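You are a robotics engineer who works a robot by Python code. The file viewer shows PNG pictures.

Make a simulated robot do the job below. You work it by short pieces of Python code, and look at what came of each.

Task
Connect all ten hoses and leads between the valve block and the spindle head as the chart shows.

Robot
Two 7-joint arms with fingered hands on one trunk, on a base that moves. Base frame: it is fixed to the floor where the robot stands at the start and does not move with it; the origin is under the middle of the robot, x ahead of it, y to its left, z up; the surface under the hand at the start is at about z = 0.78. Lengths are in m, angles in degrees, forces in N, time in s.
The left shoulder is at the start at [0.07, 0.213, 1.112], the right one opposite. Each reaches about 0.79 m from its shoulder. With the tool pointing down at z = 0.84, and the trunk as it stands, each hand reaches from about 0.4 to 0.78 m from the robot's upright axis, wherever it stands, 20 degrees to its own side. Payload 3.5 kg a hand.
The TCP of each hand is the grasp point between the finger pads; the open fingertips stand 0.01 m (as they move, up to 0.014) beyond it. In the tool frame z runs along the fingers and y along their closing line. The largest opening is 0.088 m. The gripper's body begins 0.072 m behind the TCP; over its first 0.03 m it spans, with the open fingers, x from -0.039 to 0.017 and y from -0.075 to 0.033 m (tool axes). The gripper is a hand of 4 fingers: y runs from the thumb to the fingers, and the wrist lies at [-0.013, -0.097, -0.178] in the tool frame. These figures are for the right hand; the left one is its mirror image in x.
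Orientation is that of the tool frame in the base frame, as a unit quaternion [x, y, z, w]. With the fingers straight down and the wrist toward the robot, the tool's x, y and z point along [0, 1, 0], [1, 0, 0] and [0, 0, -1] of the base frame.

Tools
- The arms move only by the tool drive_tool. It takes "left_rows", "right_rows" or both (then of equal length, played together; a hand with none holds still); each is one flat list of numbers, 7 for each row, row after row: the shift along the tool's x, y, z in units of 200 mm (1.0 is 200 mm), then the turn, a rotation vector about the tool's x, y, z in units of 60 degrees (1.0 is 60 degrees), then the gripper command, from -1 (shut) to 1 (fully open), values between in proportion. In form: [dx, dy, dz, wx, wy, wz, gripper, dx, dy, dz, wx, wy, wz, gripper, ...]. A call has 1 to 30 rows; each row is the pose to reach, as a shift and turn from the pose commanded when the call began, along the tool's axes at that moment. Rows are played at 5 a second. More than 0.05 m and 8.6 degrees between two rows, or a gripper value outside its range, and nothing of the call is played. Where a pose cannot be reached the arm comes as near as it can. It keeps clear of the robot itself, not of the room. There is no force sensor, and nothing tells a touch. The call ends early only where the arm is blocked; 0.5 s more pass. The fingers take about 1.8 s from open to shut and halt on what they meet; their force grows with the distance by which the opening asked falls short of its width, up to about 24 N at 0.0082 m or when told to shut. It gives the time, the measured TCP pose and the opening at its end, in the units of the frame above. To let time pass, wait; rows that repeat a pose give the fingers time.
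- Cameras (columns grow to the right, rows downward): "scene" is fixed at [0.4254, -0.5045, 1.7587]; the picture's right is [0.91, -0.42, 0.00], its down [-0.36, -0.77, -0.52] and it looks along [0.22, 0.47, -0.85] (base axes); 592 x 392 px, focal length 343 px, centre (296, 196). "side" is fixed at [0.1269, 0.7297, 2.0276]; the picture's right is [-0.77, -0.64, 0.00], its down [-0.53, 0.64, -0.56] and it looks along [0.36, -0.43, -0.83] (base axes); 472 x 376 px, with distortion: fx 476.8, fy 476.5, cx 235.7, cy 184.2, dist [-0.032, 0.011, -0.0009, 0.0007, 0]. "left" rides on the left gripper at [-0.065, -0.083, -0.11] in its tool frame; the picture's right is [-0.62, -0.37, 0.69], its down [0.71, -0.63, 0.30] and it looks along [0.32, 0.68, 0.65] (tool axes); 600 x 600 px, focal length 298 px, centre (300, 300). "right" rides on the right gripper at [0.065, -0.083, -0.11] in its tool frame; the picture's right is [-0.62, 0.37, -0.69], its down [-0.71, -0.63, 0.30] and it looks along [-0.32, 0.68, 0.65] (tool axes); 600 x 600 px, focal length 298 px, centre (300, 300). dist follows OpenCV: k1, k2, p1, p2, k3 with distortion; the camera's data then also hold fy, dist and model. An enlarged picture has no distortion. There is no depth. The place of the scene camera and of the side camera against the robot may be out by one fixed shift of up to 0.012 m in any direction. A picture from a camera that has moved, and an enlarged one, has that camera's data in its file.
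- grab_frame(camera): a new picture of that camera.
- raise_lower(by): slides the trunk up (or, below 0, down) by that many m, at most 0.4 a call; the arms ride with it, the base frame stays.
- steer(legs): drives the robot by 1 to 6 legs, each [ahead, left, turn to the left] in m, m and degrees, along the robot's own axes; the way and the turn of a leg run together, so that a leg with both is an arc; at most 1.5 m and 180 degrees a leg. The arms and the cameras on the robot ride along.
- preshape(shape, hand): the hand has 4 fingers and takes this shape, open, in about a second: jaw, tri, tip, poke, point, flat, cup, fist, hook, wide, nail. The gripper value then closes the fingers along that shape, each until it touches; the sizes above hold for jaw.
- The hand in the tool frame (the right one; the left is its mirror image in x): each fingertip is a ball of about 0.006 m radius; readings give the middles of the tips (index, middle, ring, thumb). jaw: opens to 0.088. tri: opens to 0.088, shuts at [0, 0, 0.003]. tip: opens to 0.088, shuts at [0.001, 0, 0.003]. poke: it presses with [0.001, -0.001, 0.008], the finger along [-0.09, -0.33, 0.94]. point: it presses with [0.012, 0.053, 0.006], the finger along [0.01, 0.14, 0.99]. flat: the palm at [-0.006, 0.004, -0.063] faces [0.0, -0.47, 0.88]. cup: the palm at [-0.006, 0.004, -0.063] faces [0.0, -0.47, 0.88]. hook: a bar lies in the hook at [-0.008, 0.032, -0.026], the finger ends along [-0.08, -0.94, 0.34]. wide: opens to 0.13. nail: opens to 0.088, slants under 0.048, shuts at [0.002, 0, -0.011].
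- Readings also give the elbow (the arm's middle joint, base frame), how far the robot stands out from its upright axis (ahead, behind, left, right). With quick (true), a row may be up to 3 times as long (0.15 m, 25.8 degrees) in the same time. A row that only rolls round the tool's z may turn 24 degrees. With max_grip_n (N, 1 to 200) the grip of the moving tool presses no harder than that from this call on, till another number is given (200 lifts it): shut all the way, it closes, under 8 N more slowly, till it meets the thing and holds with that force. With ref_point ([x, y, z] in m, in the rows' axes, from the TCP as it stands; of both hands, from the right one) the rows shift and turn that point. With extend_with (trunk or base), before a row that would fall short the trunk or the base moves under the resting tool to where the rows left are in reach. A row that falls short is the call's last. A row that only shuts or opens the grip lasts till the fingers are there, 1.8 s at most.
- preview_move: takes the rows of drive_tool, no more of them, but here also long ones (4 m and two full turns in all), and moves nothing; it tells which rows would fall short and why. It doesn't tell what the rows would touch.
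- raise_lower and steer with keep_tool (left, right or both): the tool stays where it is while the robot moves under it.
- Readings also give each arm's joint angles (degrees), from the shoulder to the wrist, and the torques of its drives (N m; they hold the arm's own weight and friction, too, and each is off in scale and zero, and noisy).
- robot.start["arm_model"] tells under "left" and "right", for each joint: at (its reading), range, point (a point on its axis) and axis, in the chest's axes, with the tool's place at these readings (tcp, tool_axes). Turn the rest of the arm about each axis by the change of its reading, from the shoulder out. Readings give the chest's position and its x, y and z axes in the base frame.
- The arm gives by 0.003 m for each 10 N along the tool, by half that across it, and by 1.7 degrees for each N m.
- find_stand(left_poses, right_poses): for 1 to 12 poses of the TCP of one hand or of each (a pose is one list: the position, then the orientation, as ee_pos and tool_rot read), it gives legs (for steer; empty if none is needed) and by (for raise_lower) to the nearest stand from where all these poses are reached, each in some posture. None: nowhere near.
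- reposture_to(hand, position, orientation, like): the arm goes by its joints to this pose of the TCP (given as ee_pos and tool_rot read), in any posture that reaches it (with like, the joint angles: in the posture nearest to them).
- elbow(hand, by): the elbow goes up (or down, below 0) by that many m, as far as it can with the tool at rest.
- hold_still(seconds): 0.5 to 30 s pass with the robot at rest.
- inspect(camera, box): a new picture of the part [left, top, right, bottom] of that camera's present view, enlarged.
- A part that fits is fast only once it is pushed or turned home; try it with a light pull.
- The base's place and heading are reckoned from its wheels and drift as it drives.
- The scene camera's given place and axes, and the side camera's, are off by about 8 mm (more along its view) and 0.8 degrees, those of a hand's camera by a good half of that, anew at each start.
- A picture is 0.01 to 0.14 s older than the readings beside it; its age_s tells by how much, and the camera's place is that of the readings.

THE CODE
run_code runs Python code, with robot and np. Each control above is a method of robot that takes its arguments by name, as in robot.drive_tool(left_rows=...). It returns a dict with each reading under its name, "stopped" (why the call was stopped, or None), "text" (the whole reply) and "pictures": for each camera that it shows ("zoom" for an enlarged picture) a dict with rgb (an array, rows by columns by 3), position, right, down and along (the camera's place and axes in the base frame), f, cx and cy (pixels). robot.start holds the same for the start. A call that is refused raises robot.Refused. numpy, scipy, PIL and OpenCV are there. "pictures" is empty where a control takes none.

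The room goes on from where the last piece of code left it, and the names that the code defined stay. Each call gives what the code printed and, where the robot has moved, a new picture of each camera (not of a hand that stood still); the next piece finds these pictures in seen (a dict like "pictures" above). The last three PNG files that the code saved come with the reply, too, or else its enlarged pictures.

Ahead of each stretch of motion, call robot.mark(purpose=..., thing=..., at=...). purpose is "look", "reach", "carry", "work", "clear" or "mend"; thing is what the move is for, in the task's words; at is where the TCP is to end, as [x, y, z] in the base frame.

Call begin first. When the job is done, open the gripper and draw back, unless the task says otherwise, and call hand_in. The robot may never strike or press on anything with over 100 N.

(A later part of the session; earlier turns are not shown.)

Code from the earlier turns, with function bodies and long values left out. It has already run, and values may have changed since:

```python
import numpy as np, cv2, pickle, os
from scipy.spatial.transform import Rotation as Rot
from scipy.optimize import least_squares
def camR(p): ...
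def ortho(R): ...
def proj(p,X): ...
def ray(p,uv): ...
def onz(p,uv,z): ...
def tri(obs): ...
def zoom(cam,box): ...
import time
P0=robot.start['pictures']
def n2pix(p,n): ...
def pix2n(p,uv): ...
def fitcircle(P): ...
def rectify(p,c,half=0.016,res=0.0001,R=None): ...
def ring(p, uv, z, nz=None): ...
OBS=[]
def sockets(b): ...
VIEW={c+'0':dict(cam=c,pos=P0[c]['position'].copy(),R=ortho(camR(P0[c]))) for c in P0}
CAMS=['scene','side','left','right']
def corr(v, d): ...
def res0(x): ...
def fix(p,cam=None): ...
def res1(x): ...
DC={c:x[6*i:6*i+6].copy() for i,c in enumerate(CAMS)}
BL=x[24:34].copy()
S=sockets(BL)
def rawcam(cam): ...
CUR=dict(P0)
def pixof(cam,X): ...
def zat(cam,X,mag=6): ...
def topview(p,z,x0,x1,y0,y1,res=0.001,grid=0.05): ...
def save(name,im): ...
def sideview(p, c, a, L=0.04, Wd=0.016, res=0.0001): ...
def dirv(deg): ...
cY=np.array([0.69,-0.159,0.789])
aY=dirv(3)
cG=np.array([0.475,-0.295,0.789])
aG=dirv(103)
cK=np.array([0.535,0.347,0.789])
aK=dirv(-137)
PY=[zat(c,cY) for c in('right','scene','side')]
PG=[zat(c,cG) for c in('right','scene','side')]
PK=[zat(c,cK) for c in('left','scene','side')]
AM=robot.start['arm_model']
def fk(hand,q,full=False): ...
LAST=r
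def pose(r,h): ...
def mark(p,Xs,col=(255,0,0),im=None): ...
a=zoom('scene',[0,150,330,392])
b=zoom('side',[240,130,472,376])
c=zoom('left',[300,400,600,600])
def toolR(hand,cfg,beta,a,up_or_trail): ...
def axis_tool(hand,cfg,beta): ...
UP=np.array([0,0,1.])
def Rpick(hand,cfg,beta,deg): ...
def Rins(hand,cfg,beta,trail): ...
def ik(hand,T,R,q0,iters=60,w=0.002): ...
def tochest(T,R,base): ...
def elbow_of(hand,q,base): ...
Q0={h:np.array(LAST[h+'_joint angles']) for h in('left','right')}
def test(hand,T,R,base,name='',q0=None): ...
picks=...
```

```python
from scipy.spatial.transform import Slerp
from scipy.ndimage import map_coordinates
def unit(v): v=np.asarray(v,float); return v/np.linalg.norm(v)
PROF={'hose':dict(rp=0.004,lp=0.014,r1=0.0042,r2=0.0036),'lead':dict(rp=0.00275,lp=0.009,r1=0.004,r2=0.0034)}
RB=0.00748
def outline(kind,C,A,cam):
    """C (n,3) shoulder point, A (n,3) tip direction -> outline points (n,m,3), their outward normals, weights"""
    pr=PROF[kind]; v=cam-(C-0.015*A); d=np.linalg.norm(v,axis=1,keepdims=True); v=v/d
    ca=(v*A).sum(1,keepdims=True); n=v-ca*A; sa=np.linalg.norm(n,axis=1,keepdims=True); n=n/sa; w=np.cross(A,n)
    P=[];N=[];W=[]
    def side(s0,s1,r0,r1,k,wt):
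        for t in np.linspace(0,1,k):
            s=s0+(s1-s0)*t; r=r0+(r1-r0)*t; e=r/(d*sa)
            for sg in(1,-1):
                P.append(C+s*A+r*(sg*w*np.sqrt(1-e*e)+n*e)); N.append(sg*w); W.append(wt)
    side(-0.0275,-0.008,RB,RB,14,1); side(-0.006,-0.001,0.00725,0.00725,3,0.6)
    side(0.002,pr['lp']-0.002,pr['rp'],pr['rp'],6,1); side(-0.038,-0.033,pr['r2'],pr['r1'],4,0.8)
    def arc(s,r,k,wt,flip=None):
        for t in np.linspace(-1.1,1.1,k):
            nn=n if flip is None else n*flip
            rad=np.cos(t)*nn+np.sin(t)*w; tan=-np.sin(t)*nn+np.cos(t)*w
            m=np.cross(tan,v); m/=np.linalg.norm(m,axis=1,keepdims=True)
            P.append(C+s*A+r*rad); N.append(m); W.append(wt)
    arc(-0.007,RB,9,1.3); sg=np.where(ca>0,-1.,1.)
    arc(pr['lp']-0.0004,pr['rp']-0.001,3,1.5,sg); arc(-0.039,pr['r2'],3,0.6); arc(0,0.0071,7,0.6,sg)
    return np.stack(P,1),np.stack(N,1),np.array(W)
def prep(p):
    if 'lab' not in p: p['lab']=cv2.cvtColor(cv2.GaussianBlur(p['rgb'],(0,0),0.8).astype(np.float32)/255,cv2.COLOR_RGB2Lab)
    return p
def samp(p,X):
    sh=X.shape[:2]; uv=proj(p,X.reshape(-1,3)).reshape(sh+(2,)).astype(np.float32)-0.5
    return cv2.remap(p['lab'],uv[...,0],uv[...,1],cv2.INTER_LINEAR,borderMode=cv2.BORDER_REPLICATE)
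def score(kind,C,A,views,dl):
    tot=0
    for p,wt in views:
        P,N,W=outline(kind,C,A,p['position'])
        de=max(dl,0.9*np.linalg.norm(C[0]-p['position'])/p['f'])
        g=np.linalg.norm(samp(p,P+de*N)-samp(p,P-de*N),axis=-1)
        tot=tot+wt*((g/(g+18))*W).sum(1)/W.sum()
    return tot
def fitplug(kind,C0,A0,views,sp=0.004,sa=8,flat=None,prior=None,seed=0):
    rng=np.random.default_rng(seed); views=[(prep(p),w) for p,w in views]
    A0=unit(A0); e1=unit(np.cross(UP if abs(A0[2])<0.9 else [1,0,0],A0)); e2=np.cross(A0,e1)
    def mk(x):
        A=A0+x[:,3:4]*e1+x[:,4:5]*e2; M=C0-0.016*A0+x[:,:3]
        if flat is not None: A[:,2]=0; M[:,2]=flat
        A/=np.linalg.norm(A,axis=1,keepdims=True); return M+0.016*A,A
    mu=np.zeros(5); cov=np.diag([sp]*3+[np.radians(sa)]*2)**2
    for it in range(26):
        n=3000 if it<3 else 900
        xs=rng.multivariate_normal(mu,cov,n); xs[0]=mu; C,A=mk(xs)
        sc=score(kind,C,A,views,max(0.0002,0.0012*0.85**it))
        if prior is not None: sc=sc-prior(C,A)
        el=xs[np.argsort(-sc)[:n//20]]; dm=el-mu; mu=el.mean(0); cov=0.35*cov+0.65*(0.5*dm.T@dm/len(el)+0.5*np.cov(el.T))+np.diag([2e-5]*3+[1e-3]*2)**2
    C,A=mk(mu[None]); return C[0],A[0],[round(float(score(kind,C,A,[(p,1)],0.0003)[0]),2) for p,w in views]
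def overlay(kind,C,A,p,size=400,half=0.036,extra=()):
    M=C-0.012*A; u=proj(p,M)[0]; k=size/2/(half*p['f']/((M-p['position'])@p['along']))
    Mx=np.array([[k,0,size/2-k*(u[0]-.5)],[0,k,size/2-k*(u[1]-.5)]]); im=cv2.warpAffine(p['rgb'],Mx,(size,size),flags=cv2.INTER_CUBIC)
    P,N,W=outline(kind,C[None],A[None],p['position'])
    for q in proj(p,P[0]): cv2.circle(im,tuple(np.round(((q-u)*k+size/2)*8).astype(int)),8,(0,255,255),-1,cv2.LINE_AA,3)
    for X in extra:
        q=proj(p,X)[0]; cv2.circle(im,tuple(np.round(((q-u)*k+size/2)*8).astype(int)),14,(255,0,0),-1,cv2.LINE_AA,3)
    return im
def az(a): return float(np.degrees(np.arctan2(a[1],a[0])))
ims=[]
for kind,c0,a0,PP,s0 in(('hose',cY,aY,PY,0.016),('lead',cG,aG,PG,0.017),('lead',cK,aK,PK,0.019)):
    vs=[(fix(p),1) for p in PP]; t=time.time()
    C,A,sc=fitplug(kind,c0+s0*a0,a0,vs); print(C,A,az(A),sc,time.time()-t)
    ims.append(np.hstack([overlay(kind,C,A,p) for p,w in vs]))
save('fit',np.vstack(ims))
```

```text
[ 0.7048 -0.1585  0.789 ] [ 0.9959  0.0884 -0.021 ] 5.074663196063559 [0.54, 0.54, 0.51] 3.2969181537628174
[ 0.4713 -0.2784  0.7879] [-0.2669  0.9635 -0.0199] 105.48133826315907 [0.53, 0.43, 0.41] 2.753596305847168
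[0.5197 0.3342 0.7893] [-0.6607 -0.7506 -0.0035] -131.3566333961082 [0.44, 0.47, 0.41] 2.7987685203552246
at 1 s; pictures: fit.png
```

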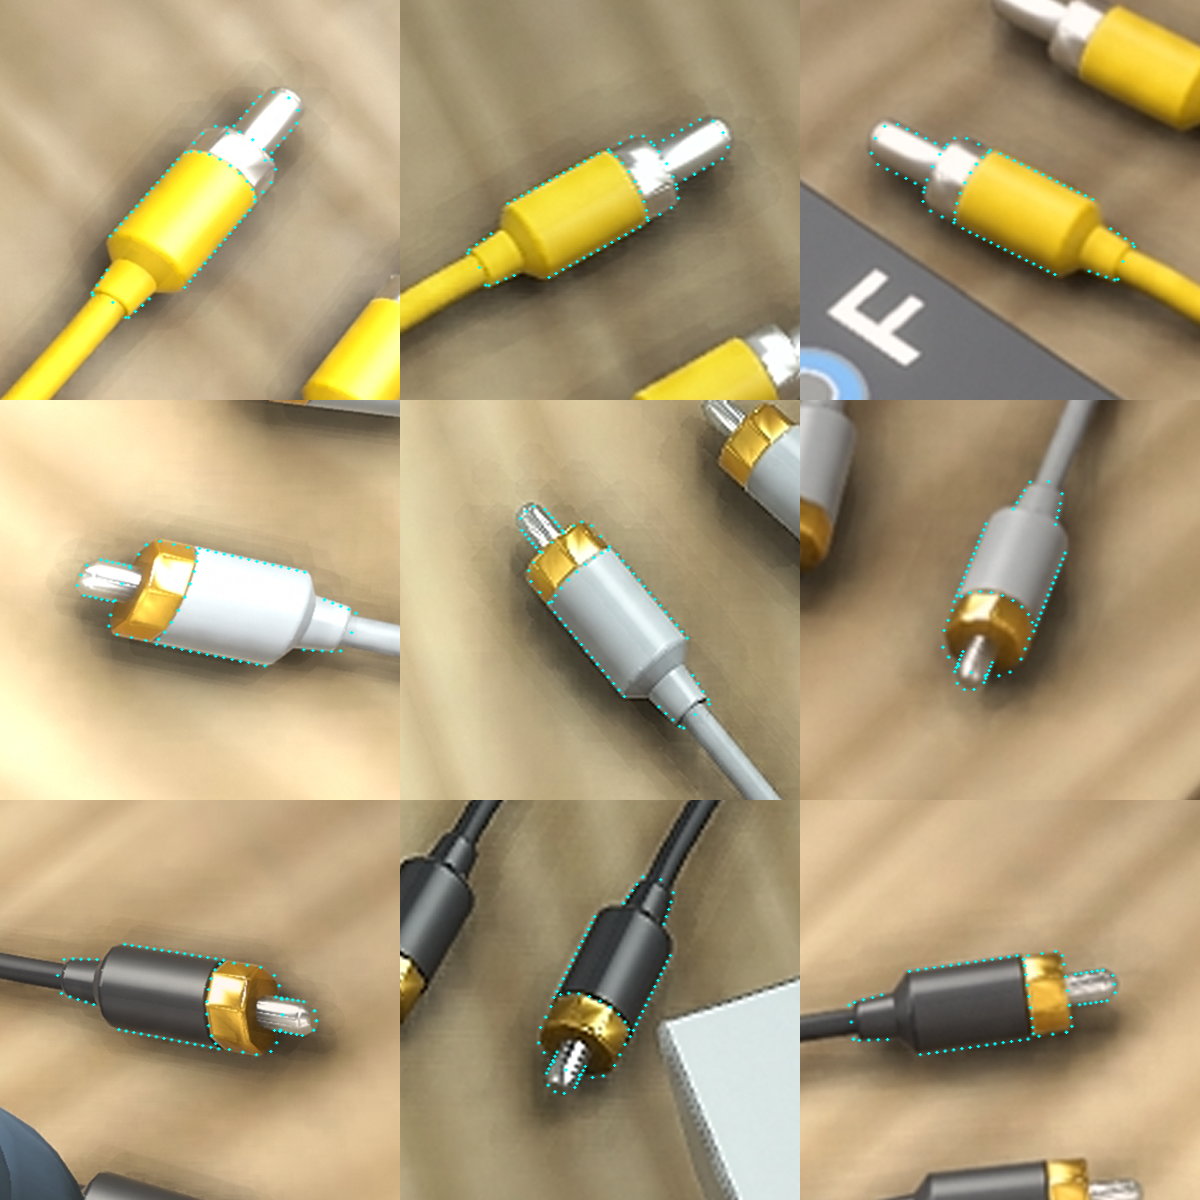

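```python
PROF['lead'].update(r1=0.0039,r2=0.0032); PROF['hose'].update(r1=0.0041,r2=0.0035)
ZP=0.7888
def findplug(kind,mid,deg,cams,flat=None,sp=0.004,sa=8,name='fit',show=True):
    mid=np.r_[mid[:2],ZP] if len(mid)==2 else np.array(mid); a=dirv(deg) if np.isscalar(deg) else unit(deg)
    vs=[(fix(zat(c,mid)),1) for c in cams]
    C,A,sc=fitplug(kind,mid+0.016*a,a,vs,sp,sa,flat)
    print(name,'shoulder',C,'dir %.1f'%az(A),'slope %.1f'%np.degrees(np.arcsin(A[2])),sc)
    if show: save(name,np.hstack([overlay(kind,C,A,p) for p,w in vs]))
    return C,A
pu1=findplug('lead',[0.62,0.568],110,['scene','side','left'],name='pu1')
pu2=findplug('lead',[0.577,0.572],110,['scene','side','left'],name='pu2')
base=[0.19,0.04,0,1.11]
test('left',[0.757,0.443,0.79],Rpick('left','P',50,-95),base,'brown');test('left',[0.62,0.568,0.79],Rpick('left','N',45,110),base,'purple');test('left',[0.503,0.373,0.79],Rpick('left','P',50,-133),base,'black')
test('left',S['K']+[0,0,.02],Rins('left','P',50,180),base,'K');test('left',S['J']+[0,0,.02],Rins('left','N',45,125),base,'J')
robot.mark(purpose='reach',thing='purple lead plug',at=[0.62,0.568,0.79])
LAST=robot.steer(legs=[[0.19,0.04,0]]); print(LAST['text'])
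```

```text
pu1 shoulder [0.6117 0.5845 0.7895] dir 113.1 slope -2.8 [0.55, 0.55, 0.48]
pu2 shoulder [0.5688 0.5904 0.7898] dir 109.1 slope 1.3 [0.22, 0.55, 0.55]
brown          [ 85.  53.  31.  45. -36. -44. -19.] err 0.000 margin 43 [0.44 0.48 1.07]
purple         [111.  11. -17. 105.  33.  29.  -1.] err 0.000 margin 34 [0.54 0.32 1.19]
black          [126.  56. -21.  98. -35. -48. -66.] err 0.000 margin 44 [0.4  0.5  1.18]
K              [ 121.    6.   43.  108.    4.   29. -105.] err 0.000 margin 29 [0.52 0.26 1.25]
J              [120.   2.  52. 111.  53.  39.  68.] err 0.000 margin 25 [0.52 0.24 1.24]
time_s: 3.1
left_ee_pos: [0.6897, 0.3, 1.0379]
left_tool_rot: [0.707, 0.708, -0.001, -0.001]
left_opening: 0.0878
left_shape: tip
left_fingertips: [[-0.0005, 0.0491, 0.001], [0.0084, -0.003, -0.0387], [0.0207, -0.0061, -0.0464], [0.0003, -0.0499, 0.0011]]
left_joint angles: [166.3, -0.3, -14.7, 118.6, -11.8, -11.5, -6.9]
left_joint torques: [10.15, -0.05, -1.06, -3.33, -0.16, 0.55, -0.08]
left_elbow: [0.3581, 0.2583, 1.3927]
right_ee_pos: [0.7178, -0.1619, 1.1688]
right_tool_rot: [0.707, 0.707, -0.002, -0.002]
right_opening: 0.0876
right_shape: jaw
right_fingertips: [[0.0047, 0.0489, 0.0014], [-0.0091, 0.0499, 0.0027], [-0.023, 0.0502, -0.0005], [0.0002, -0.0496, 0.0014]]
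right_joint angles: [164.9, 21.9, 32.9, 95.5, 46.5, -31.1, -22.2]
right_joint torques: [8.41, 0.8, 2.54, -6.55, -0.27, 0.45, 0.15]
right_elbow: [0.3581, -0.2696, 1.3736]
trunk travel left (down, up): [-0.675, 0.165]
robot x, y, heading: [0.1909, 0.0395, -0.2]
stands out: [0.591, 0.265, 0.315, 0.382]
chest position: [0.1948, 0.0383, 1.1118]
chest axes: [[1.0, 0.0008, -0.004], [-0.0008, 1.0, -0.0001], [0.004, 0.0001, 1.0]]
at 3 s; pictures: scene, right, left, side, pu1.png, pu2.png
```

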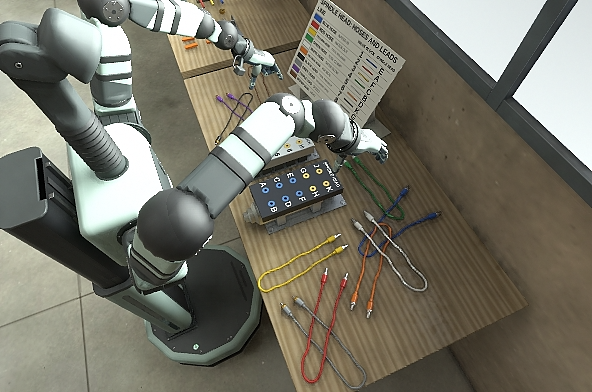

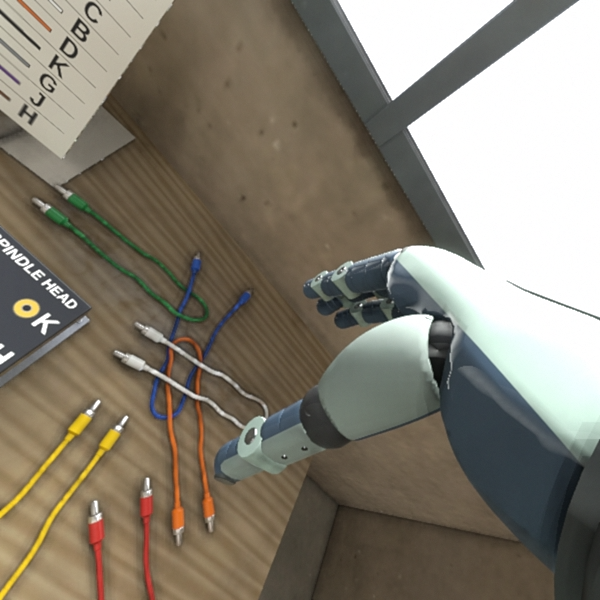

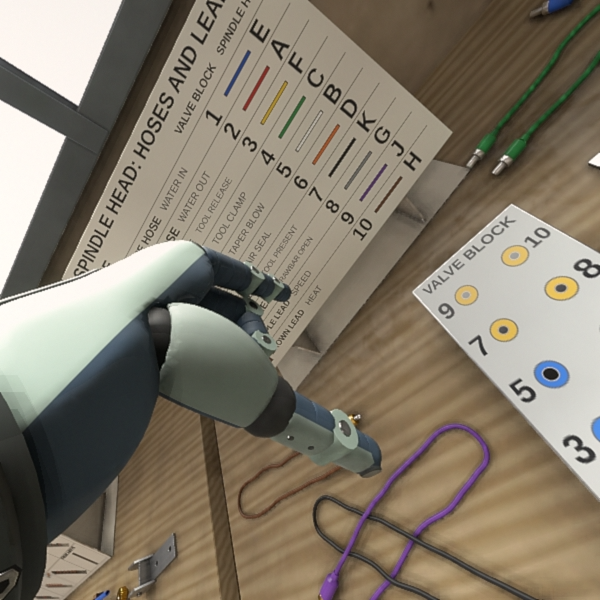

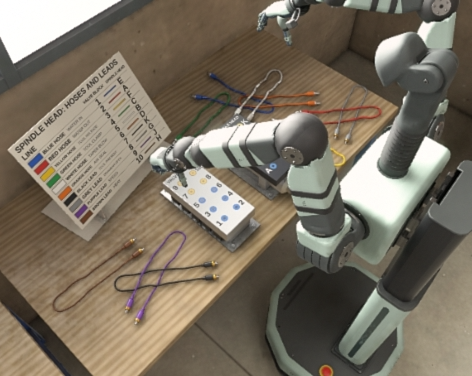

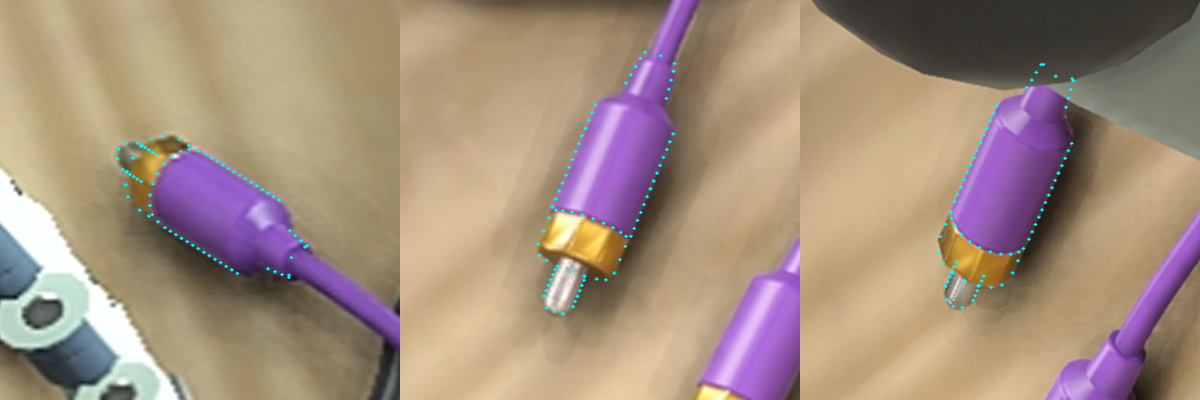

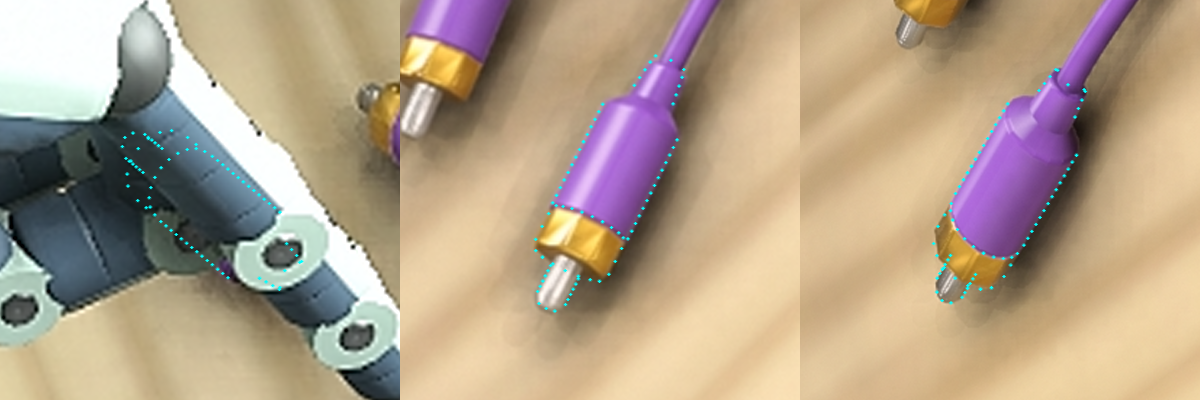

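```python
STAND=1; GO={0:np.zeros(3),1:np.zeros(3)}; SXY={0:np.zeros(2),1:np.array([0.19,0.04])}
for v in VIEW: VIEW[v]['stand']=0
def Gmat(g,st):
    C=Rot.from_euler('z',g[2]).as_matrix(); o=np.r_[SXY[st],0]; return C,o-C@o+np.r_[g[:2],0]
def toW(T,R,st=None):
    st=STAND if st is None else st; C,t=Gmat(GO[st],st); return C@T+t,C@R
def fromW(T,R):
    C,t=Gmat(GO[STAND],STAND); return C.T@(T-t),C.T@R
def fix(p,cam=None):
    cam=cam or p['cam']; q=dict(p); pos,R=corr(dict(pos=p['position'],R=ortho(camR(p))),DC[cam])
    if cam in('left','right'): pos,R=toW(pos,R,p.get('stand',STAND))
    q['position']=pos;q['right'],q['down'],q['along']=R.T; q['cam']=cam; return q
def zoom(cam,box):
    r=robot.inspect(camera=cam,box=[int(round(b)) for b in box]); p=r['pictures']['zoom']; p['cam']=cam; p['stand']=STAND; return p
def refresh(cams=CAMS):
    for c in cams:
        r=robot.grab_frame(camera=c); CUR[c]=r['pictures'][c]; CUR[c]['stand']=STAND
    return r
USED=set()
def observe(cam,names=None,add=True,mag=4):
    H,W=CUR[cam]['rgb'].shape[:2]; todo=[]
    for k in (names or S):
        if k in USED: continue
        uv,d=pixof(cam,S[k]); m=0.011*CUR[cam]['f']/max(d,0.01)
        if d>0.03 and m<uv[0]<W-m and m<uv[1]<H-m: todo.append(k)
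    out=[]
    while todo:
        d=pixof(cam,S[todo[0]])[1]
        p=zat(cam,S[todo[0]],min(mag if cam in('left','right') else 6,max(1.5,d*16))); f=fix(p); first=todo[0]
        for k in list(todo):
            uv=proj(f,S[k])[0]; m=0.014*f['f']/((S[k]-f['position'])@f['along'])
            if k!=first and not(m<uv[0]<W-m and m<uv[1]<H-m): continue
            todo.remove(k)
            try: r=ring(f,uv,S[k][2])
            except Exception as e: r=None
            if r and r['n']>=48 and r['rms']<0.00012 and 0.0088<r['r']<0.0096 and np.linalg.norm(r['c']-S[k])<0.012:
                out.append((k,pix2n(f,r['uv']),max(0.4/f['f'],0.00004/np.linalg.norm(S[k]-f['position'])),r['c']-S[k]))
    if add and out:
        if cam in('left','right'):
            vid='%s%d'%(cam,len(VIEW)); VIEW[vid]=dict(cam=cam,pos=p['position'].copy(),R=ortho(camR(p)),stand=STAND)
        else: vid=cam+'0'
        for k,n,s,e in out:
            if not any(o[0]==vid and o[1]==k for o in OBS): OBS.append((vid,k,n,s))
    print(cam,' '.join('%s(%.1f,%.1f)'%(k,e[0]*1000,e[1]*1000) for k,n,s,e in out))
    return out
NV={}
def ba(verbose=True):
    global DC,BL,S
    hv=[v for v in VIEW if VIEW[v]['cam'] in('left','right')]; sts=[s for s in GO if s>0]
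    grp={v:[o for o in OBS if o[0]==v] for v in VIEW}
    def un(x):
        D={c:x[6*i:6*i+6] for i,c in enumerate(CAMS)}; G={s:x[34+3*i:37+3*i] for i,s in enumerate(sts)}; G[0]=np.zeros(3); o=34+3*len(sts)
        return D,x[24:34],G,{v:x[o+6*i:o+6*i+6] for i,v in enumerate(hv)}
    def res(x):
        D,b,G,N=un(x); SS=sockets(b); r=[]
        for v,os_ in grp.items():
            if not os_: continue
            V=VIEW[v]; pos,R=corr(V,D[V['cam']]+(N[v] if v in N else 0))
            if v in N: C,t=Gmat(G[V['stand']],V['stand']); pos=C@pos+t; R=C@R
            c=(np.array([SS[o[1]] for o in os_])-pos)@R
            r.append(((c[:,:2]/c[:,2:]-np.array([o[2] for o in os_]))/np.array([o[3] for o in os_])[:,None]).ravel())
        for c in CAMS:
            sp,sr=(0.009,np.radians(0.6)) if c in('scene','side') else (0.003,np.radians(0.4))
            r+=[D[c][:3]/sp,D[c][3:]/sr]
        r.append([(b[8]-0.044)/0.00005,(b[9]-0.05)/0.00005])
        for s in sts: r.append((G[s]-G[s-1])/[0.008,0.008,0.012])
        for v in hv: r.append(N[v]/([0.0006]*3+[0.0018]*3))
        return np.concatenate(r)
    x0=np.concatenate([DC[c] for c in CAMS]+[BL]+[GO[s] for s in sts]+[NV.get(v,np.zeros(6)) for v in hv])
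    sol=least_squares(res,x0,x_scale=0.001,loss='soft_l1',f_scale=2,max_nfev=15); D,b,G,N=un(sol.x)
    DC={c:D[c].copy() for c in CAMS}; BL=b.copy(); S=sockets(BL); NV.update(N)
    for s in sts: GO[s]=G[s].copy()
    if verbose:
        sd=np.sqrt(np.diag(np.linalg.inv(sol.jac.T@sol.jac)))
        print('rms %.2f'%np.sqrt(np.mean(sol.fun[:2*len(OBS)]**2)),'blocks',BL[:8],'sd',sd[24:28])
        for i,c in enumerate(CAMS[2:]): print(c,DC[c][:3]*1000,np.degrees(DC[c][3:]),'sd',sd[12+6*i:15+6*i]*1000)
        print('odo',GO[STAND]*[1000,1000,57.3],'last view',N[hv[-1]]*([1000]*3+[57.3]*3))
refresh()
for h in('left','right'):
    T,R=pose(LAST,h); print((CUR[h]['position']-T)@R)
for c in('left','right','scene'): observe(c)
ba()
```

```text
[-0.0636 -0.0824 -0.11  ]
[ 0.0664 -0.0831 -0.1088]
left 5(0.6,2.4) 7(0.5,2.5) 8(0.6,2.6) 9(0.5,2.6) 10(0.5,2.7)
right K(0.6,0.4)
code7:23: RuntimeWarning: divide by zero encountered in divide
  s=(ch-bg)/(ref-bg)
code7:23: RuntimeWarning: invalid value encountered in divide
  s=(ch-bg)/(ref-bg)
code7:28: RuntimeWarning: invalid value encountered in scalar divide
  k=k[-1]; r=rr[k]+(s[i,k]-0.5)/(s[i,k]-s[i,k+1])*0.00005
scene 8(0.0,-0.1) 10(0.1,-0.1) A(0.0,0.0) B(-0.0,0.0) C(0.0,-0.0) D(0.0,-0.0) E(0.1,-0.0) F(0.0,-0.0) G(0.1,-0.0) H(0.0,-0.1) J(0.1,-0.1) K(0.1,-0.1)
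rms 0.09 blocks [ 0.6528  0.2059  0.8617 -0.0469  0.6429 -0.0039  0.8978 -0.0467] sd [0.0024 0.0025 0.0022 0.0042]
left [-0.0073  2.5216  0.3129] [ 0.0318 -0.2421 -0.577 ] sd [2.1775 2.3808 2.1927]
right [ 2.3285 -1.0598  2.161 ] [-0.6772 -0.105   0.2516] sd [2.3639 2.2263 2.2597]
odo [-0.8021 -1.0977 -0.0577] last view [-0.077  -0.1996 -0.064   0.0296 -0.0208  0.0278]
at 3 s; pictures: 063_zoom.png, 064_zoom.png, 065_zoom.png
```

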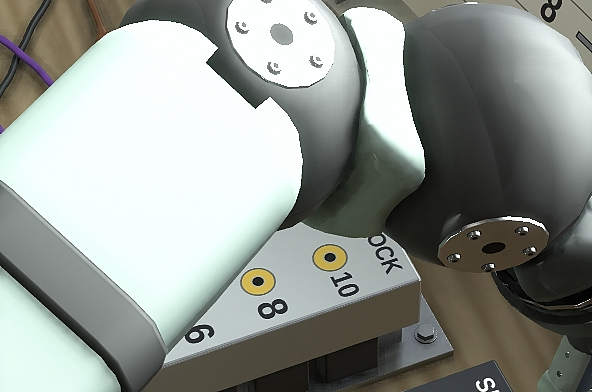

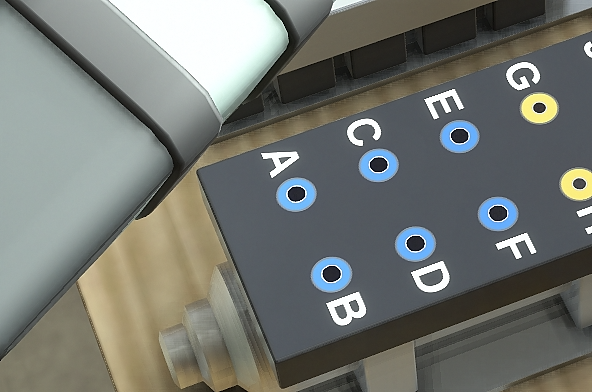

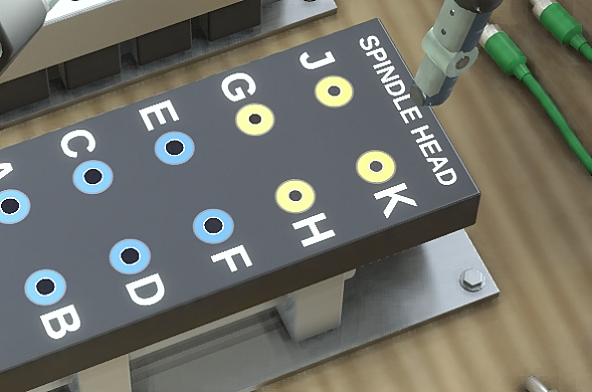

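```python
import warnings; warnings.filterwarnings('ignore')
from scipy.interpolate import PchipInterpolator
CMD={h:pose(LAST,h) for h in('left','right')}; GRIP={'left':1.0,'right':1.0}
def gv(w): return float(np.clip(2*w/0.088-1,-1,1))
def ang(Ra,Rb): return np.degrees(np.linalg.norm(Rot.from_matrix(Ra.T@Rb).as_rotvec()))
def cmdW(h): return toW(*CMD[h])
def measW(h): return toW(*pose(LAST,h))
def curve(h,wps,v,w):
    T0,R0=cmdW(h); Ts=[T0];Rs=[R0];Gs=[GRIP[h]];u=[0]
    for wp in wps:
        T=Ts[-1] if wp[0] is None else np.array(wp[0],float); R=Rs[-1] if len(wp)<2 or wp[1] is None else wp[1]; g=Gs[-1] if len(wp)<3 or wp[2] is None else wp[2]
        vv=wp[3] if len(wp)>3 else v
        u.append(u[-1]+max(np.linalg.norm(T-Ts[-1])/vv,ang(Rs[-1],R)/w,abs(g-Gs[-1])/0.25,0.3)); Ts.append(T);Rs.append(R);Gs.append(g)
    qs=[Rot.from_matrix(R).as_quat() for R in Rs]
    for i in range(1,len(qs)):
        if qs[i]@qs[i-1]<0: qs[i]=-qs[i]
    f=PchipInterpolator(u,np.c_[Ts,Gs]); sl=Slerp(u,Rot.from_quat(qs))
    return u[-1],lambda s:(f(s)[:3],sl(min(s,u[-1])).as_matrix(),float(np.clip(f(s)[3],-1,1)))
def plan(v=0.04,w=7.0,**hands):
    cs={h:curve(h,wps,v,w) for h,wps in hands.items()}; n=int(np.ceil(max(c[0] for c in cs.values())))+1
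    while True:
        tt=np.linspace(0,1,400); a=min(0.5,2.0/n); vel=np.minimum(1,np.minimum(tt,1-tt)/a+0.05); s=np.cumsum(vel); s=(s-s[0])/(s[-1]-s[0])
        out={h:[c[1](np.interp(k/n,tt,s)*c[0]) for k in range(1,n+1)] for h,c in cs.items()}; ok=True
        for h,ps in out.items():
            pr=cmdW(h)
            for p in ps:
                if np.linalg.norm(p[0]-pr[0])>0.048 or ang(p[1],pr[1])>8.3: ok=False
                pr=p
        if ok: return out
        n+=1
def rowsof(h,ps):
    T0,R0=cmdW(h); rows=[]
    for T,R,g in ps: rows+=list(R0.T@(T-T0)/0.2)+list(np.degrees(Rot.from_matrix(R0.T@R).as_rotvec())/60)+[g]
    return [float(x) for x in rows]
def basenow():
    c=LAST['chest position']; return [c[0]-0.005,c[1],LAST['robot x, y, heading'][2],c[2]]
def check(pl,base=None):
    for h,ps in pl.items():
        q=np.array(LAST[h+'_joint angles']); worst=(99,0); we=0
        for i,(T,R,g) in enumerate(ps):
            q,e,m=ik(h,*tochest(*fromW(T,R),base or basenow()),q,iters=20); worst=min(worst,(round(m),i)); we=max(we,e)
        print(h,len(ps),'rows; worst margin',worst,'err %.4f'%we,'end q',np.round(q))
    k=max(1,int(np.ceil(len(ps)/30)))
    r=robot.preview_move(**{h+'_rows':rowsof(h,ps[::-1][::k][::-1]) for h,ps in pl.items()}); print(r['text'][:500])
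LOG=[]
def run(pl,**kw):
    global LAST
    n=len(next(iter(pl.values()))); k=int(np.ceil(n/30)); m=int(np.ceil(n/k))
    for i in range(0,n,m):
        LAST=robot.drive_tool(**{h+'_rows':rowsof(h,ps[i:i+m]) for h,ps in pl.items()},**kw); bad=LAST['stopped'] is not None
        for h,ps in pl.items():
            T,R,g=ps[i:i+m][-1]; CMD[h]=fromW(T,R); GRIP[h]=g; Tm,Rm=pose(LAST,h); d=Tm-CMD[h][0]; a=ang(Rm,CMD[h][1])
            LOG.append((h,CMD[h],(Tm,Rm),LAST[h+'_joint angles'],LAST[h+'_joint torques']))
            print('%s t=%.1f at'%(h,LAST['time_s']),toW(Tm,Rm)[0],'off',np.round(d*1000,1),'%.1f deg'%a,'open',LAST[h+'_opening'],'q',np.round(LAST[h+'_joint angles']),'chest z',LAST['chest position'][2])
            if np.linalg.norm(d)>0.01 or a>4: bad=True
        for c,p in LAST.get('pictures',{}).items(): CUR[c]=p; p['stand']=STAND
        if bad: print('STOPPED/OFF:',LAST['stopped'],LAST['text'][:400]); return False
    return True
def move(v=0.04,w=7.0,kw={},**hands): return run(plan(v,w,**hands),**kw)
def sync(h): CMD[h]=pose(LAST,h)
def Rdown(psi): return Rot.from_euler('z',psi,degrees=True).as_matrix()@np.array([[0,1,0],[1,0,0],[0,0,-1.]])
def virt(h,T,R):
    sx=1 if h=='right' else -1; Tm,Rm=pose(robot.start,h); p0=P0[h]; Rc=R@Rm.T@camR(p0)
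    return dict(position=T+R@np.array([sx*0.065,-0.083,-0.11]),right=Rc[:,0],down=Rc[:,1],along=Rc[:,2],f=298.1,cx=300,cy=300)
for T,psi in(([0.58,-0.36,1.02],60),([0.62,-0.33,1.02],70),([0.62,-0.33,1.05],50)):
    print(proj(virt('right',np.array(T),Rdown(psi)),np.array([S[k] for k in('9','7','1','J','K','B')])).round().tolist()); test('right',T,Rdown(psi),basenow())
PIN=np.array([0,0,0.003]); SG=0.018
def pickpose(h,cfg,beta,C,A,sg=SG,dz=0.0):
    R=Rpick(h,cfg,beta,az(A)); M=C-sg*A; return M+[0,0,dz]-R@PIN,R
Tp,Rp=pickpose('left','N',45,*pu1)
pl=plan(left=[(Tp+[0,0,0.11],Rp,gv(0.034)),(Tp+[0,0,0.04],Rp)],right=[([0.62,-0.33,1.03],Rdown(62))]); check(pl)
```

```text
[[304.0, 101.0], [287.0, 85.0], [229.0, 23.0], [314.0, 160.0], [314.0, 181.0], [212.0, 96.0]]
               [164.  27. -45. 102. -48. -51. -73.] err 0.000 margin 6 [ 0.34 -0.33  1.35]
[[322.0, 138.0], [308.0, 121.0], [256.0, 61.0], [323.0, 191.0], [319.0, 211.0], [220.0, 116.0]]
               [ 164.   61.   17.   94.   51.  -55. -122.] err 0.000 margin 6 [ 0.32 -0.43  1.25]
[[236.0, 64.0], [214.0, 46.0], [127.0, -26.0], [251.0, 138.0], [252.0, 165.0], [108.0, 79.0]]
               [ 154.   74.   50.   98.   75.  -35. -109.] err 0.000 margin 9 [ 0.32 -0.45  1.2 ]
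left 14 rows; worst margin (4, 0) err 0.0000 end q [119.  11. -18. 109.  34.  25.  -2.]
right 14 rows; worst margin (9, 0) err 0.0000 end q [ 155.   70.   41.   94.   70.  -44. -121.]
every row is in reach
left fingertips at the last pose, as now bent (base frame): [[0.662, 0.589, 0.833], [0.623, 0.547, 0.867], [0.619, 0.55, 0.881], [0.571, 0.549, 0.833]]
right fingertips at the last pose, as now bent (base frame): [[0.638, -0.282, 1.029], [0.651, -0.288, 1.028], [0.663, -0.294, 1.031], [0.596, -0.372, 1.03]]
at 3 s; pictures: scene, side
```

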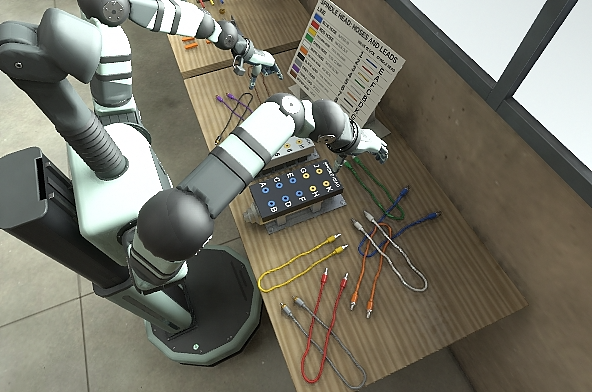

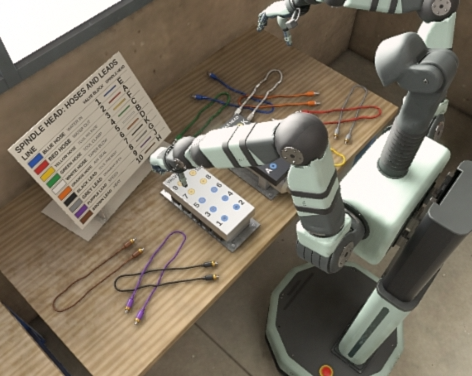

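```python
def armpts(h,q,base):
    C=Rot.from_euler('z',base[2],degrees=True).as_matrix(); T,R,pts,_=fk(h,q,True); o=np.array([base[0]+0.005,base[1],base[3]])
    P=[pts[1],pts[3],pts[5],T]; out=np.vstack([np.linspace(P[i],P[i+1],10) for i in range(3)]); return out@C.T+o
def occl(h,q,base,cam,X):
    P=armpts(h,q,base); c=P0[cam]['position']; d=unit(X-c); return np.linalg.norm(np.cross(P-c,d),axis=1).min()
for T,R,n in(([0.60,-0.28,1.0],Rpick('right','P',50,110),'a'),([0.62,-0.27,0.98],Rpick('right','P',50,125),'b'),([0.62,-0.27,0.98],Rpick('right','P',45,110),'c'),([0.62,-0.33,1.03],Rdown(62),'d')):
    print(proj(virt('right',np.array(T),R),np.array([S[k] for k in('9','7','1','J','K','B')])).round().tolist()); q=test('right',T,R,basenow(),n)
    print([round(occl('right',q,basenow(),'scene',S[k]),2) for k in('9','1','K','B')])
```

```text
[[130.0, 177.0], [103.0, 183.0], [6.0, 203.0], [192.0, 210.0], [213.0, 227.0], [61.0, 281.0]]
a              [133.  90.  63. 106.  61. -38. -64.] err 0.000 margin 23 [ 0.28 -0.47  1.12]
[np.float64(0.31), np.float64(0.29), np.float64(0.18), np.float64(0.19)]
[[199.0, 165.0], [174.0, 168.0], [89.0, 175.0], [243.0, 201.0], [259.0, 220.0], [103.0, 249.0]]
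b              [144.  73.  31.  95.  41. -54. -70.] err 0.000 margin 26 [ 0.34 -0.45  1.18]
[np.float64(0.31), np.float64(0.29), np.float64(0.18), np.float64(0.2)]
[[129.0, 193.0], [103.0, 200.0], [7.0, 227.0], [189.0, 220.0], [210.0, 235.0], [49.0, 301.0]]
c              [135.  86.  50. 102.  48. -41. -60.] err 0.000 margin 35 [ 0.3  -0.47  1.13]
[np.float64(0.31), np.float64(0.29), np.float64(0.18), np.float64(0.2)]
[[292.0, 108.0], [275.0, 91.0], [213.0, 27.0], [297.0, 168.0], [295.0, 191.0], [180.0, 98.0]]
d              [ 158.   69.   36.   95.   67.  -45. -121.] err 0.000 margin 12 [ 0.32 -0.44  1.22]
[np.float64(0.29), np.float64(0.29), np.float64(0.19), np.float64(0.2)]
at 3 s; pictures: none, as the robot has not moved
```

```python
robot.mark(purpose='reach',thing='purple lead plug',at=[float(x) for x in Tp])
move(left=[(Tp+[0,0,0.11],Rp,gv(0.034)),(Tp+[0,0,0.04],Rp)],right=[([0.62,-0.26,0.99],Rpick('right','P',50,120))])
print(LAST['left_fingertips'])
refresh(); observe('right'); observe('left'); ba()
pu1=findplug('lead',pu1[0]-0.016*pu1[1],pu1[1],['scene','side','left'],name='pu1')
```

```text
left t=7.0 at [0.617  0.5664 0.8347] off [-2.6  0.4  2.2] 0.2 deg open 0.0311 q [116.   2. -27. 110.  24.  23.   4.] chest z 1.1117
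right t=7.0 at [ 0.6184 -0.2593  0.9901] off [-1.6  0.7  0.1] 0.3 deg open 0.0876 q [152.  77.  29. 101.  43. -47. -64.] chest z 1.1117
[[-0.0008, 0.0211, 0.0029], [0.0072, -0.0035, -0.0399], [0.0207, -0.0063, -0.0474], [-0.001, -0.0157, 0.002]]
right 1(0.6,-1.9) 2(0.6,-2.2) 3(0.7,-2.0) 4(0.6,-2.3) 5(0.7,-2.0) 6(0.6,-2.3) A(0.6,-3.1) C(0.5,-3.1) 7(0.7,-2.0) 8(0.6,-2.3) 9(0.7,-2.1) 10(0.6,-2.4) E(0.4,-3.2) G(0.3,-3.2) H(0.2,-3.3) B(0.6,-3.2) D(0.5,-3.2) F(0.3,-3.2) J(0.2,-3.2) K(0.0,-3.3)
left 
rms 0.10 blocks [ 0.654   0.2057  0.8596 -0.0468  0.6442 -0.0042  0.8956 -0.0466] sd [0.0021 0.0015 0.0017 0.003 ]
left [1.1942 2.0986 2.3012] [ 0.0262 -0.2499 -0.5832] sd [1.9598 1.621  1.6085]
right [ 1.5842 -1.971   4.0972] [-0.7702 -0.0621  0.1519] sd [1.794  1.9101 1.266 ]
odo [-0.6964 -0.6998 -0.0624] last view [-0.0852 -0.2326  0.0268 -0.0134 -0.0037 -0.0024]
pu1 shoulder [0.6122 0.5846 0.7866] dir 114.6 slope -1.4 [0.21, 0.44, 0.57]
at 7 s; pictures: scene, right, left, side, pu1.png
```

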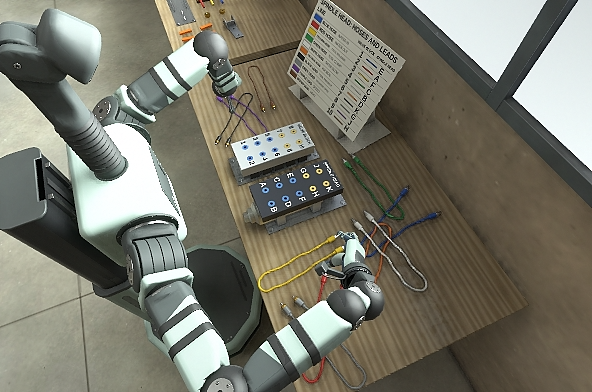

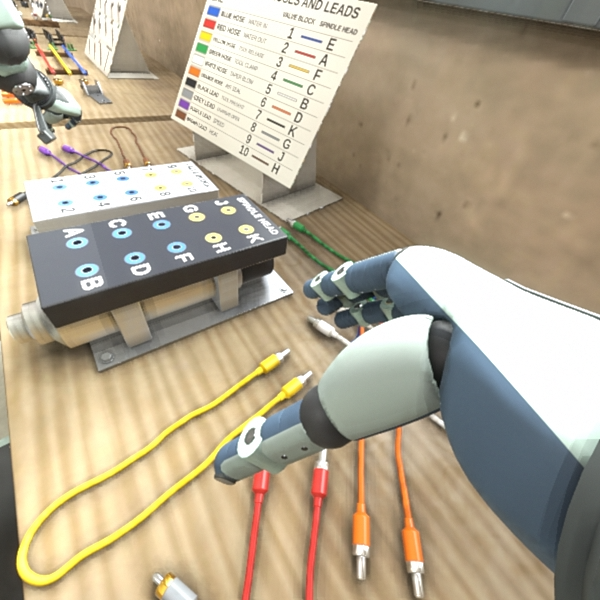

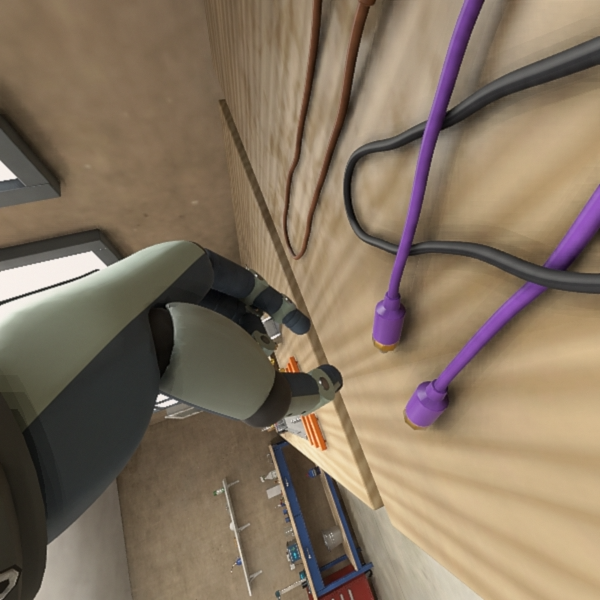

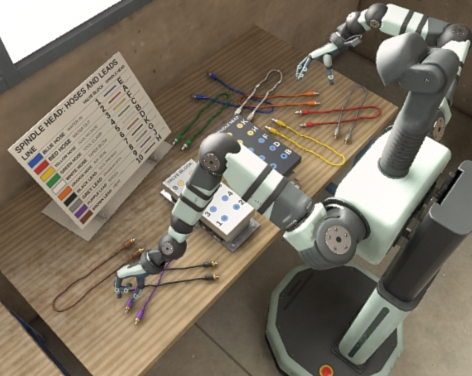

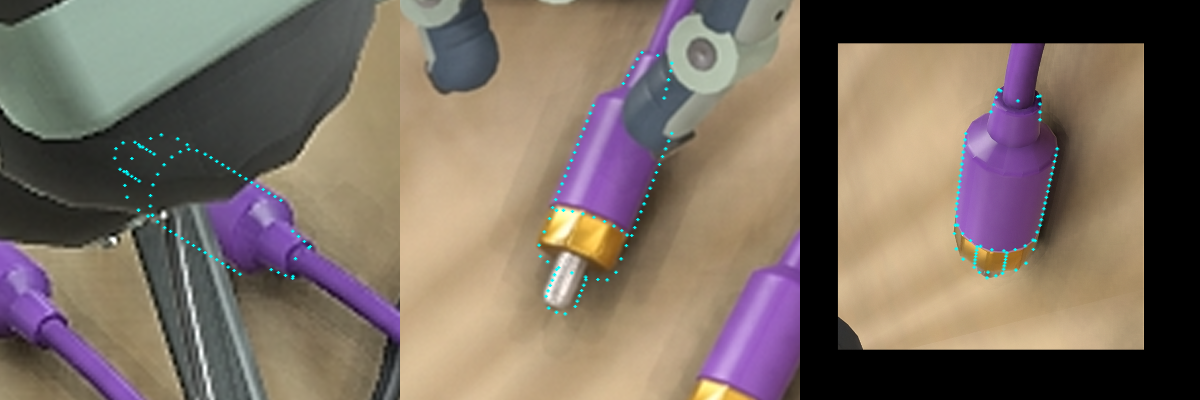

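```python
def tipsW(h):
    T,R=measW(h); return T+np.array(LAST[h+'_fingertips'])[[0,3]]@R.T
def balls(p,Xs,r=0.006,im=None):
    im=p['rgb'].copy() if im is None else im
    for X in Xs:
        u=proj(p,X)[0]-.5; v=unit(X-p['position']); e1=unit(np.cross(v,UP)); e2=np.cross(v,e1); t=np.linspace(0,6.283,28)
        for q in proj(p,X+r*(np.cos(t)[:,None]*e1+np.sin(t)[:,None]*e2))-.5: cv2.circle(im,tuple(np.round(q*8).astype(int)),7,(255,0,0),-1,cv2.LINE_AA,3)
    return im
tw=tipsW('left'); print(tw)
for c,m in(('left',4),('side',6),('right',6)):
    p=fix(zat(c,tw.mean(0),m)); save('b'+c,balls(p,tw))
```

```text
[[0.636  0.5764 0.8321]
 [0.6025 0.5612 0.8326]]
at 7 s; pictures: bleft.png, bside.png, bright.png
```

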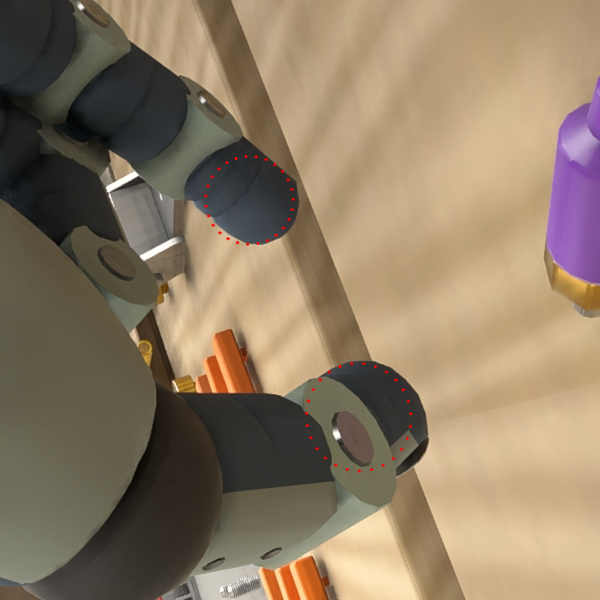

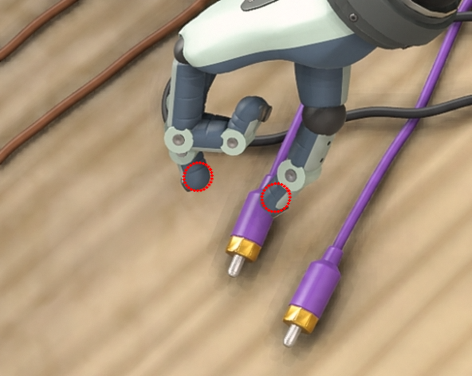

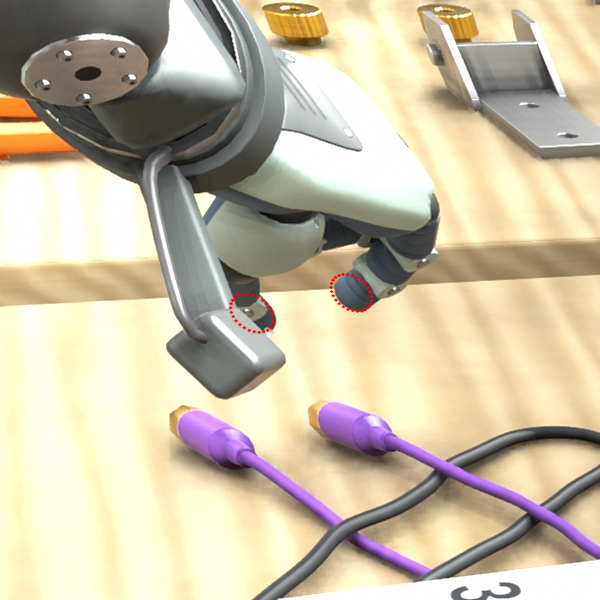

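```python
a=zoom('left',[340,60,600,320]); b=zoom('right',[50,130,150,200]); c=zoom('scene',[335,205,415,265])
```

```text
at 7 s; pictures: 085_zoom.png, 086_zoom.png, 087_zoom.png
```

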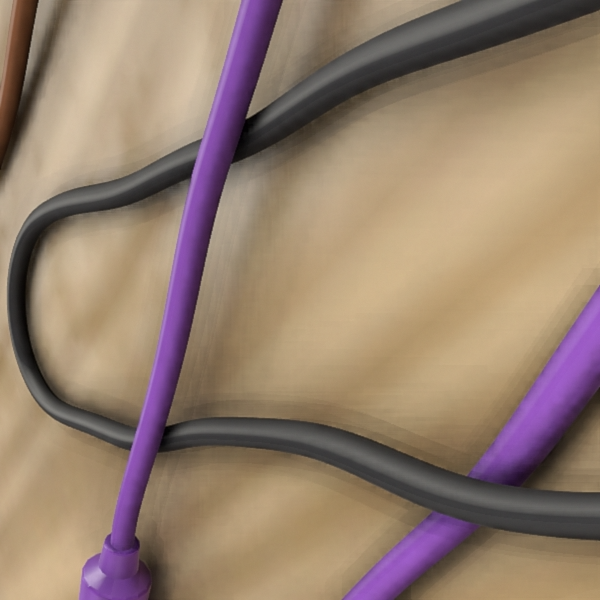

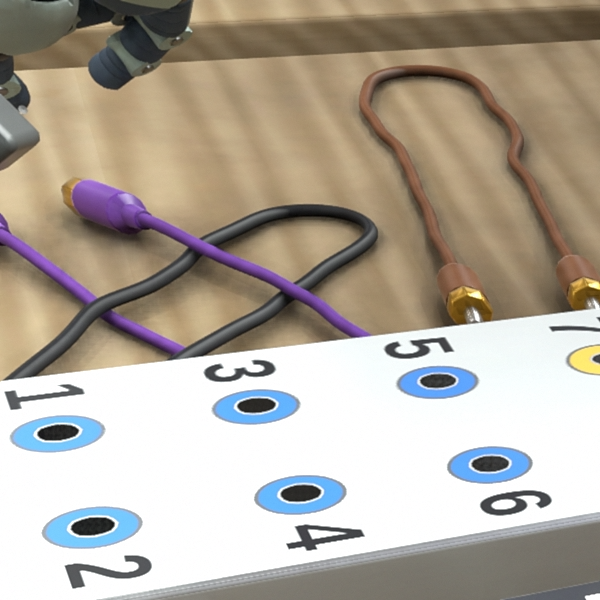

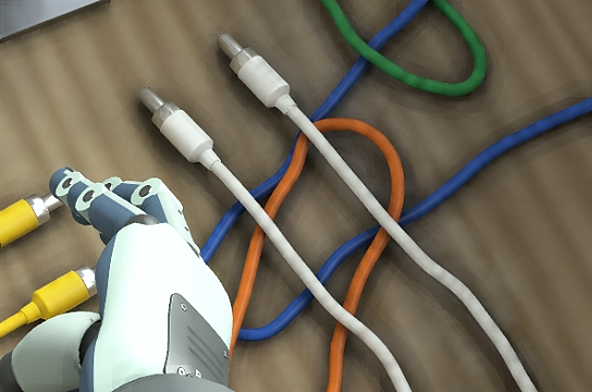

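```python
MOUNT={'left':np.array([-0.065,-0.083,-0.11]),'right':np.array([0.065,-0.083,-0.11])}
RC0={'left':ortho(np.array([[-0.62,-0.37,0.69],[0.71,-0.63,0.30],[0.32,0.68,0.65]]).T),'right':ortho(np.array([[-0.62,0.37,-0.69],[-0.71,-0.63,0.30],[-0.32,0.68,0.65]]).T)}
def blend(h,k=1.0,kr=0.5):
    Tm,Rm=pose(LAST,h); Tc=CUR[h]['position']-Rm@MOUNT[h]; T,R=CMD[h]
    CMD[h]=(T+k*((Tm+Tc)/2-T),R@Rot.from_rotvec(kr*Rot.from_matrix(R.T@Rm).as_rotvec()).as_matrix())
    return (Tc-Tm)*1000
print(blend('left'),blend('right'))
PIN=np.array([0,0.001,0.003])
Tp,Rp=pickpose('left','N',45,*pu1,dz=0.0003); print(Tp,cmdW('left')[0])
move(left=[(Tp+[0,0,0.02],Rp),(Tp,Rp)],v=0.015)
move(left=[(None,None,-1)]) if False else None
def grip(h,g,n=1,**kw):
    T,R=cmdW(h); return run({h:[(T,R,g)]*n},**kw)
grip('left',-1)
print(LAST['left_fingertips'])
refresh(['left','side','scene','right'])
C,A=findplug('lead',pu1[0]-0.016*pu1[1],pu1[1],['side','left','right'],name='pu1',sp=0.002,sa=5)
T,R=measW('left'); print((C-T)@R,A@R)
```

```text
[ 0.0673  0.1305 -0.4503] [-1.0529  0.8382 -0.9277]
[0.6197 0.5659 0.7895] [0.6172 0.5668 0.8345]
left t=8.5 at [0.6189 0.5658 0.789 ] off [-0.8 -0.1 -0.5] 0.3 deg open 0.0322 q [107.   2. -24. 104.  28.  22.   9.] chest z 1.1117
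left t=9.2 at [0.6189 0.5658 0.7894] off [-0.8 -0.1 -0.1] 0.3 deg open 0.0137 q [107.   2. -24. 104.  28.  22.   9.] chest z 1.1117
[[0.0003, 0.0128, 0.0035], [0.0072, -0.0035, -0.0399], [0.0207, -0.0063, -0.0474], [0.0, -0.016, 0.0024]]
pu1 shoulder [0.6113 0.5834 0.7868] dir 113.1 slope -2.9 [0.49, 0.34, 0.3]
[0.0116 0.0003 0.0154] [0.6683 0.0219 0.7436]
at 9 s; pictures: scene, left, side, pu1.png
```

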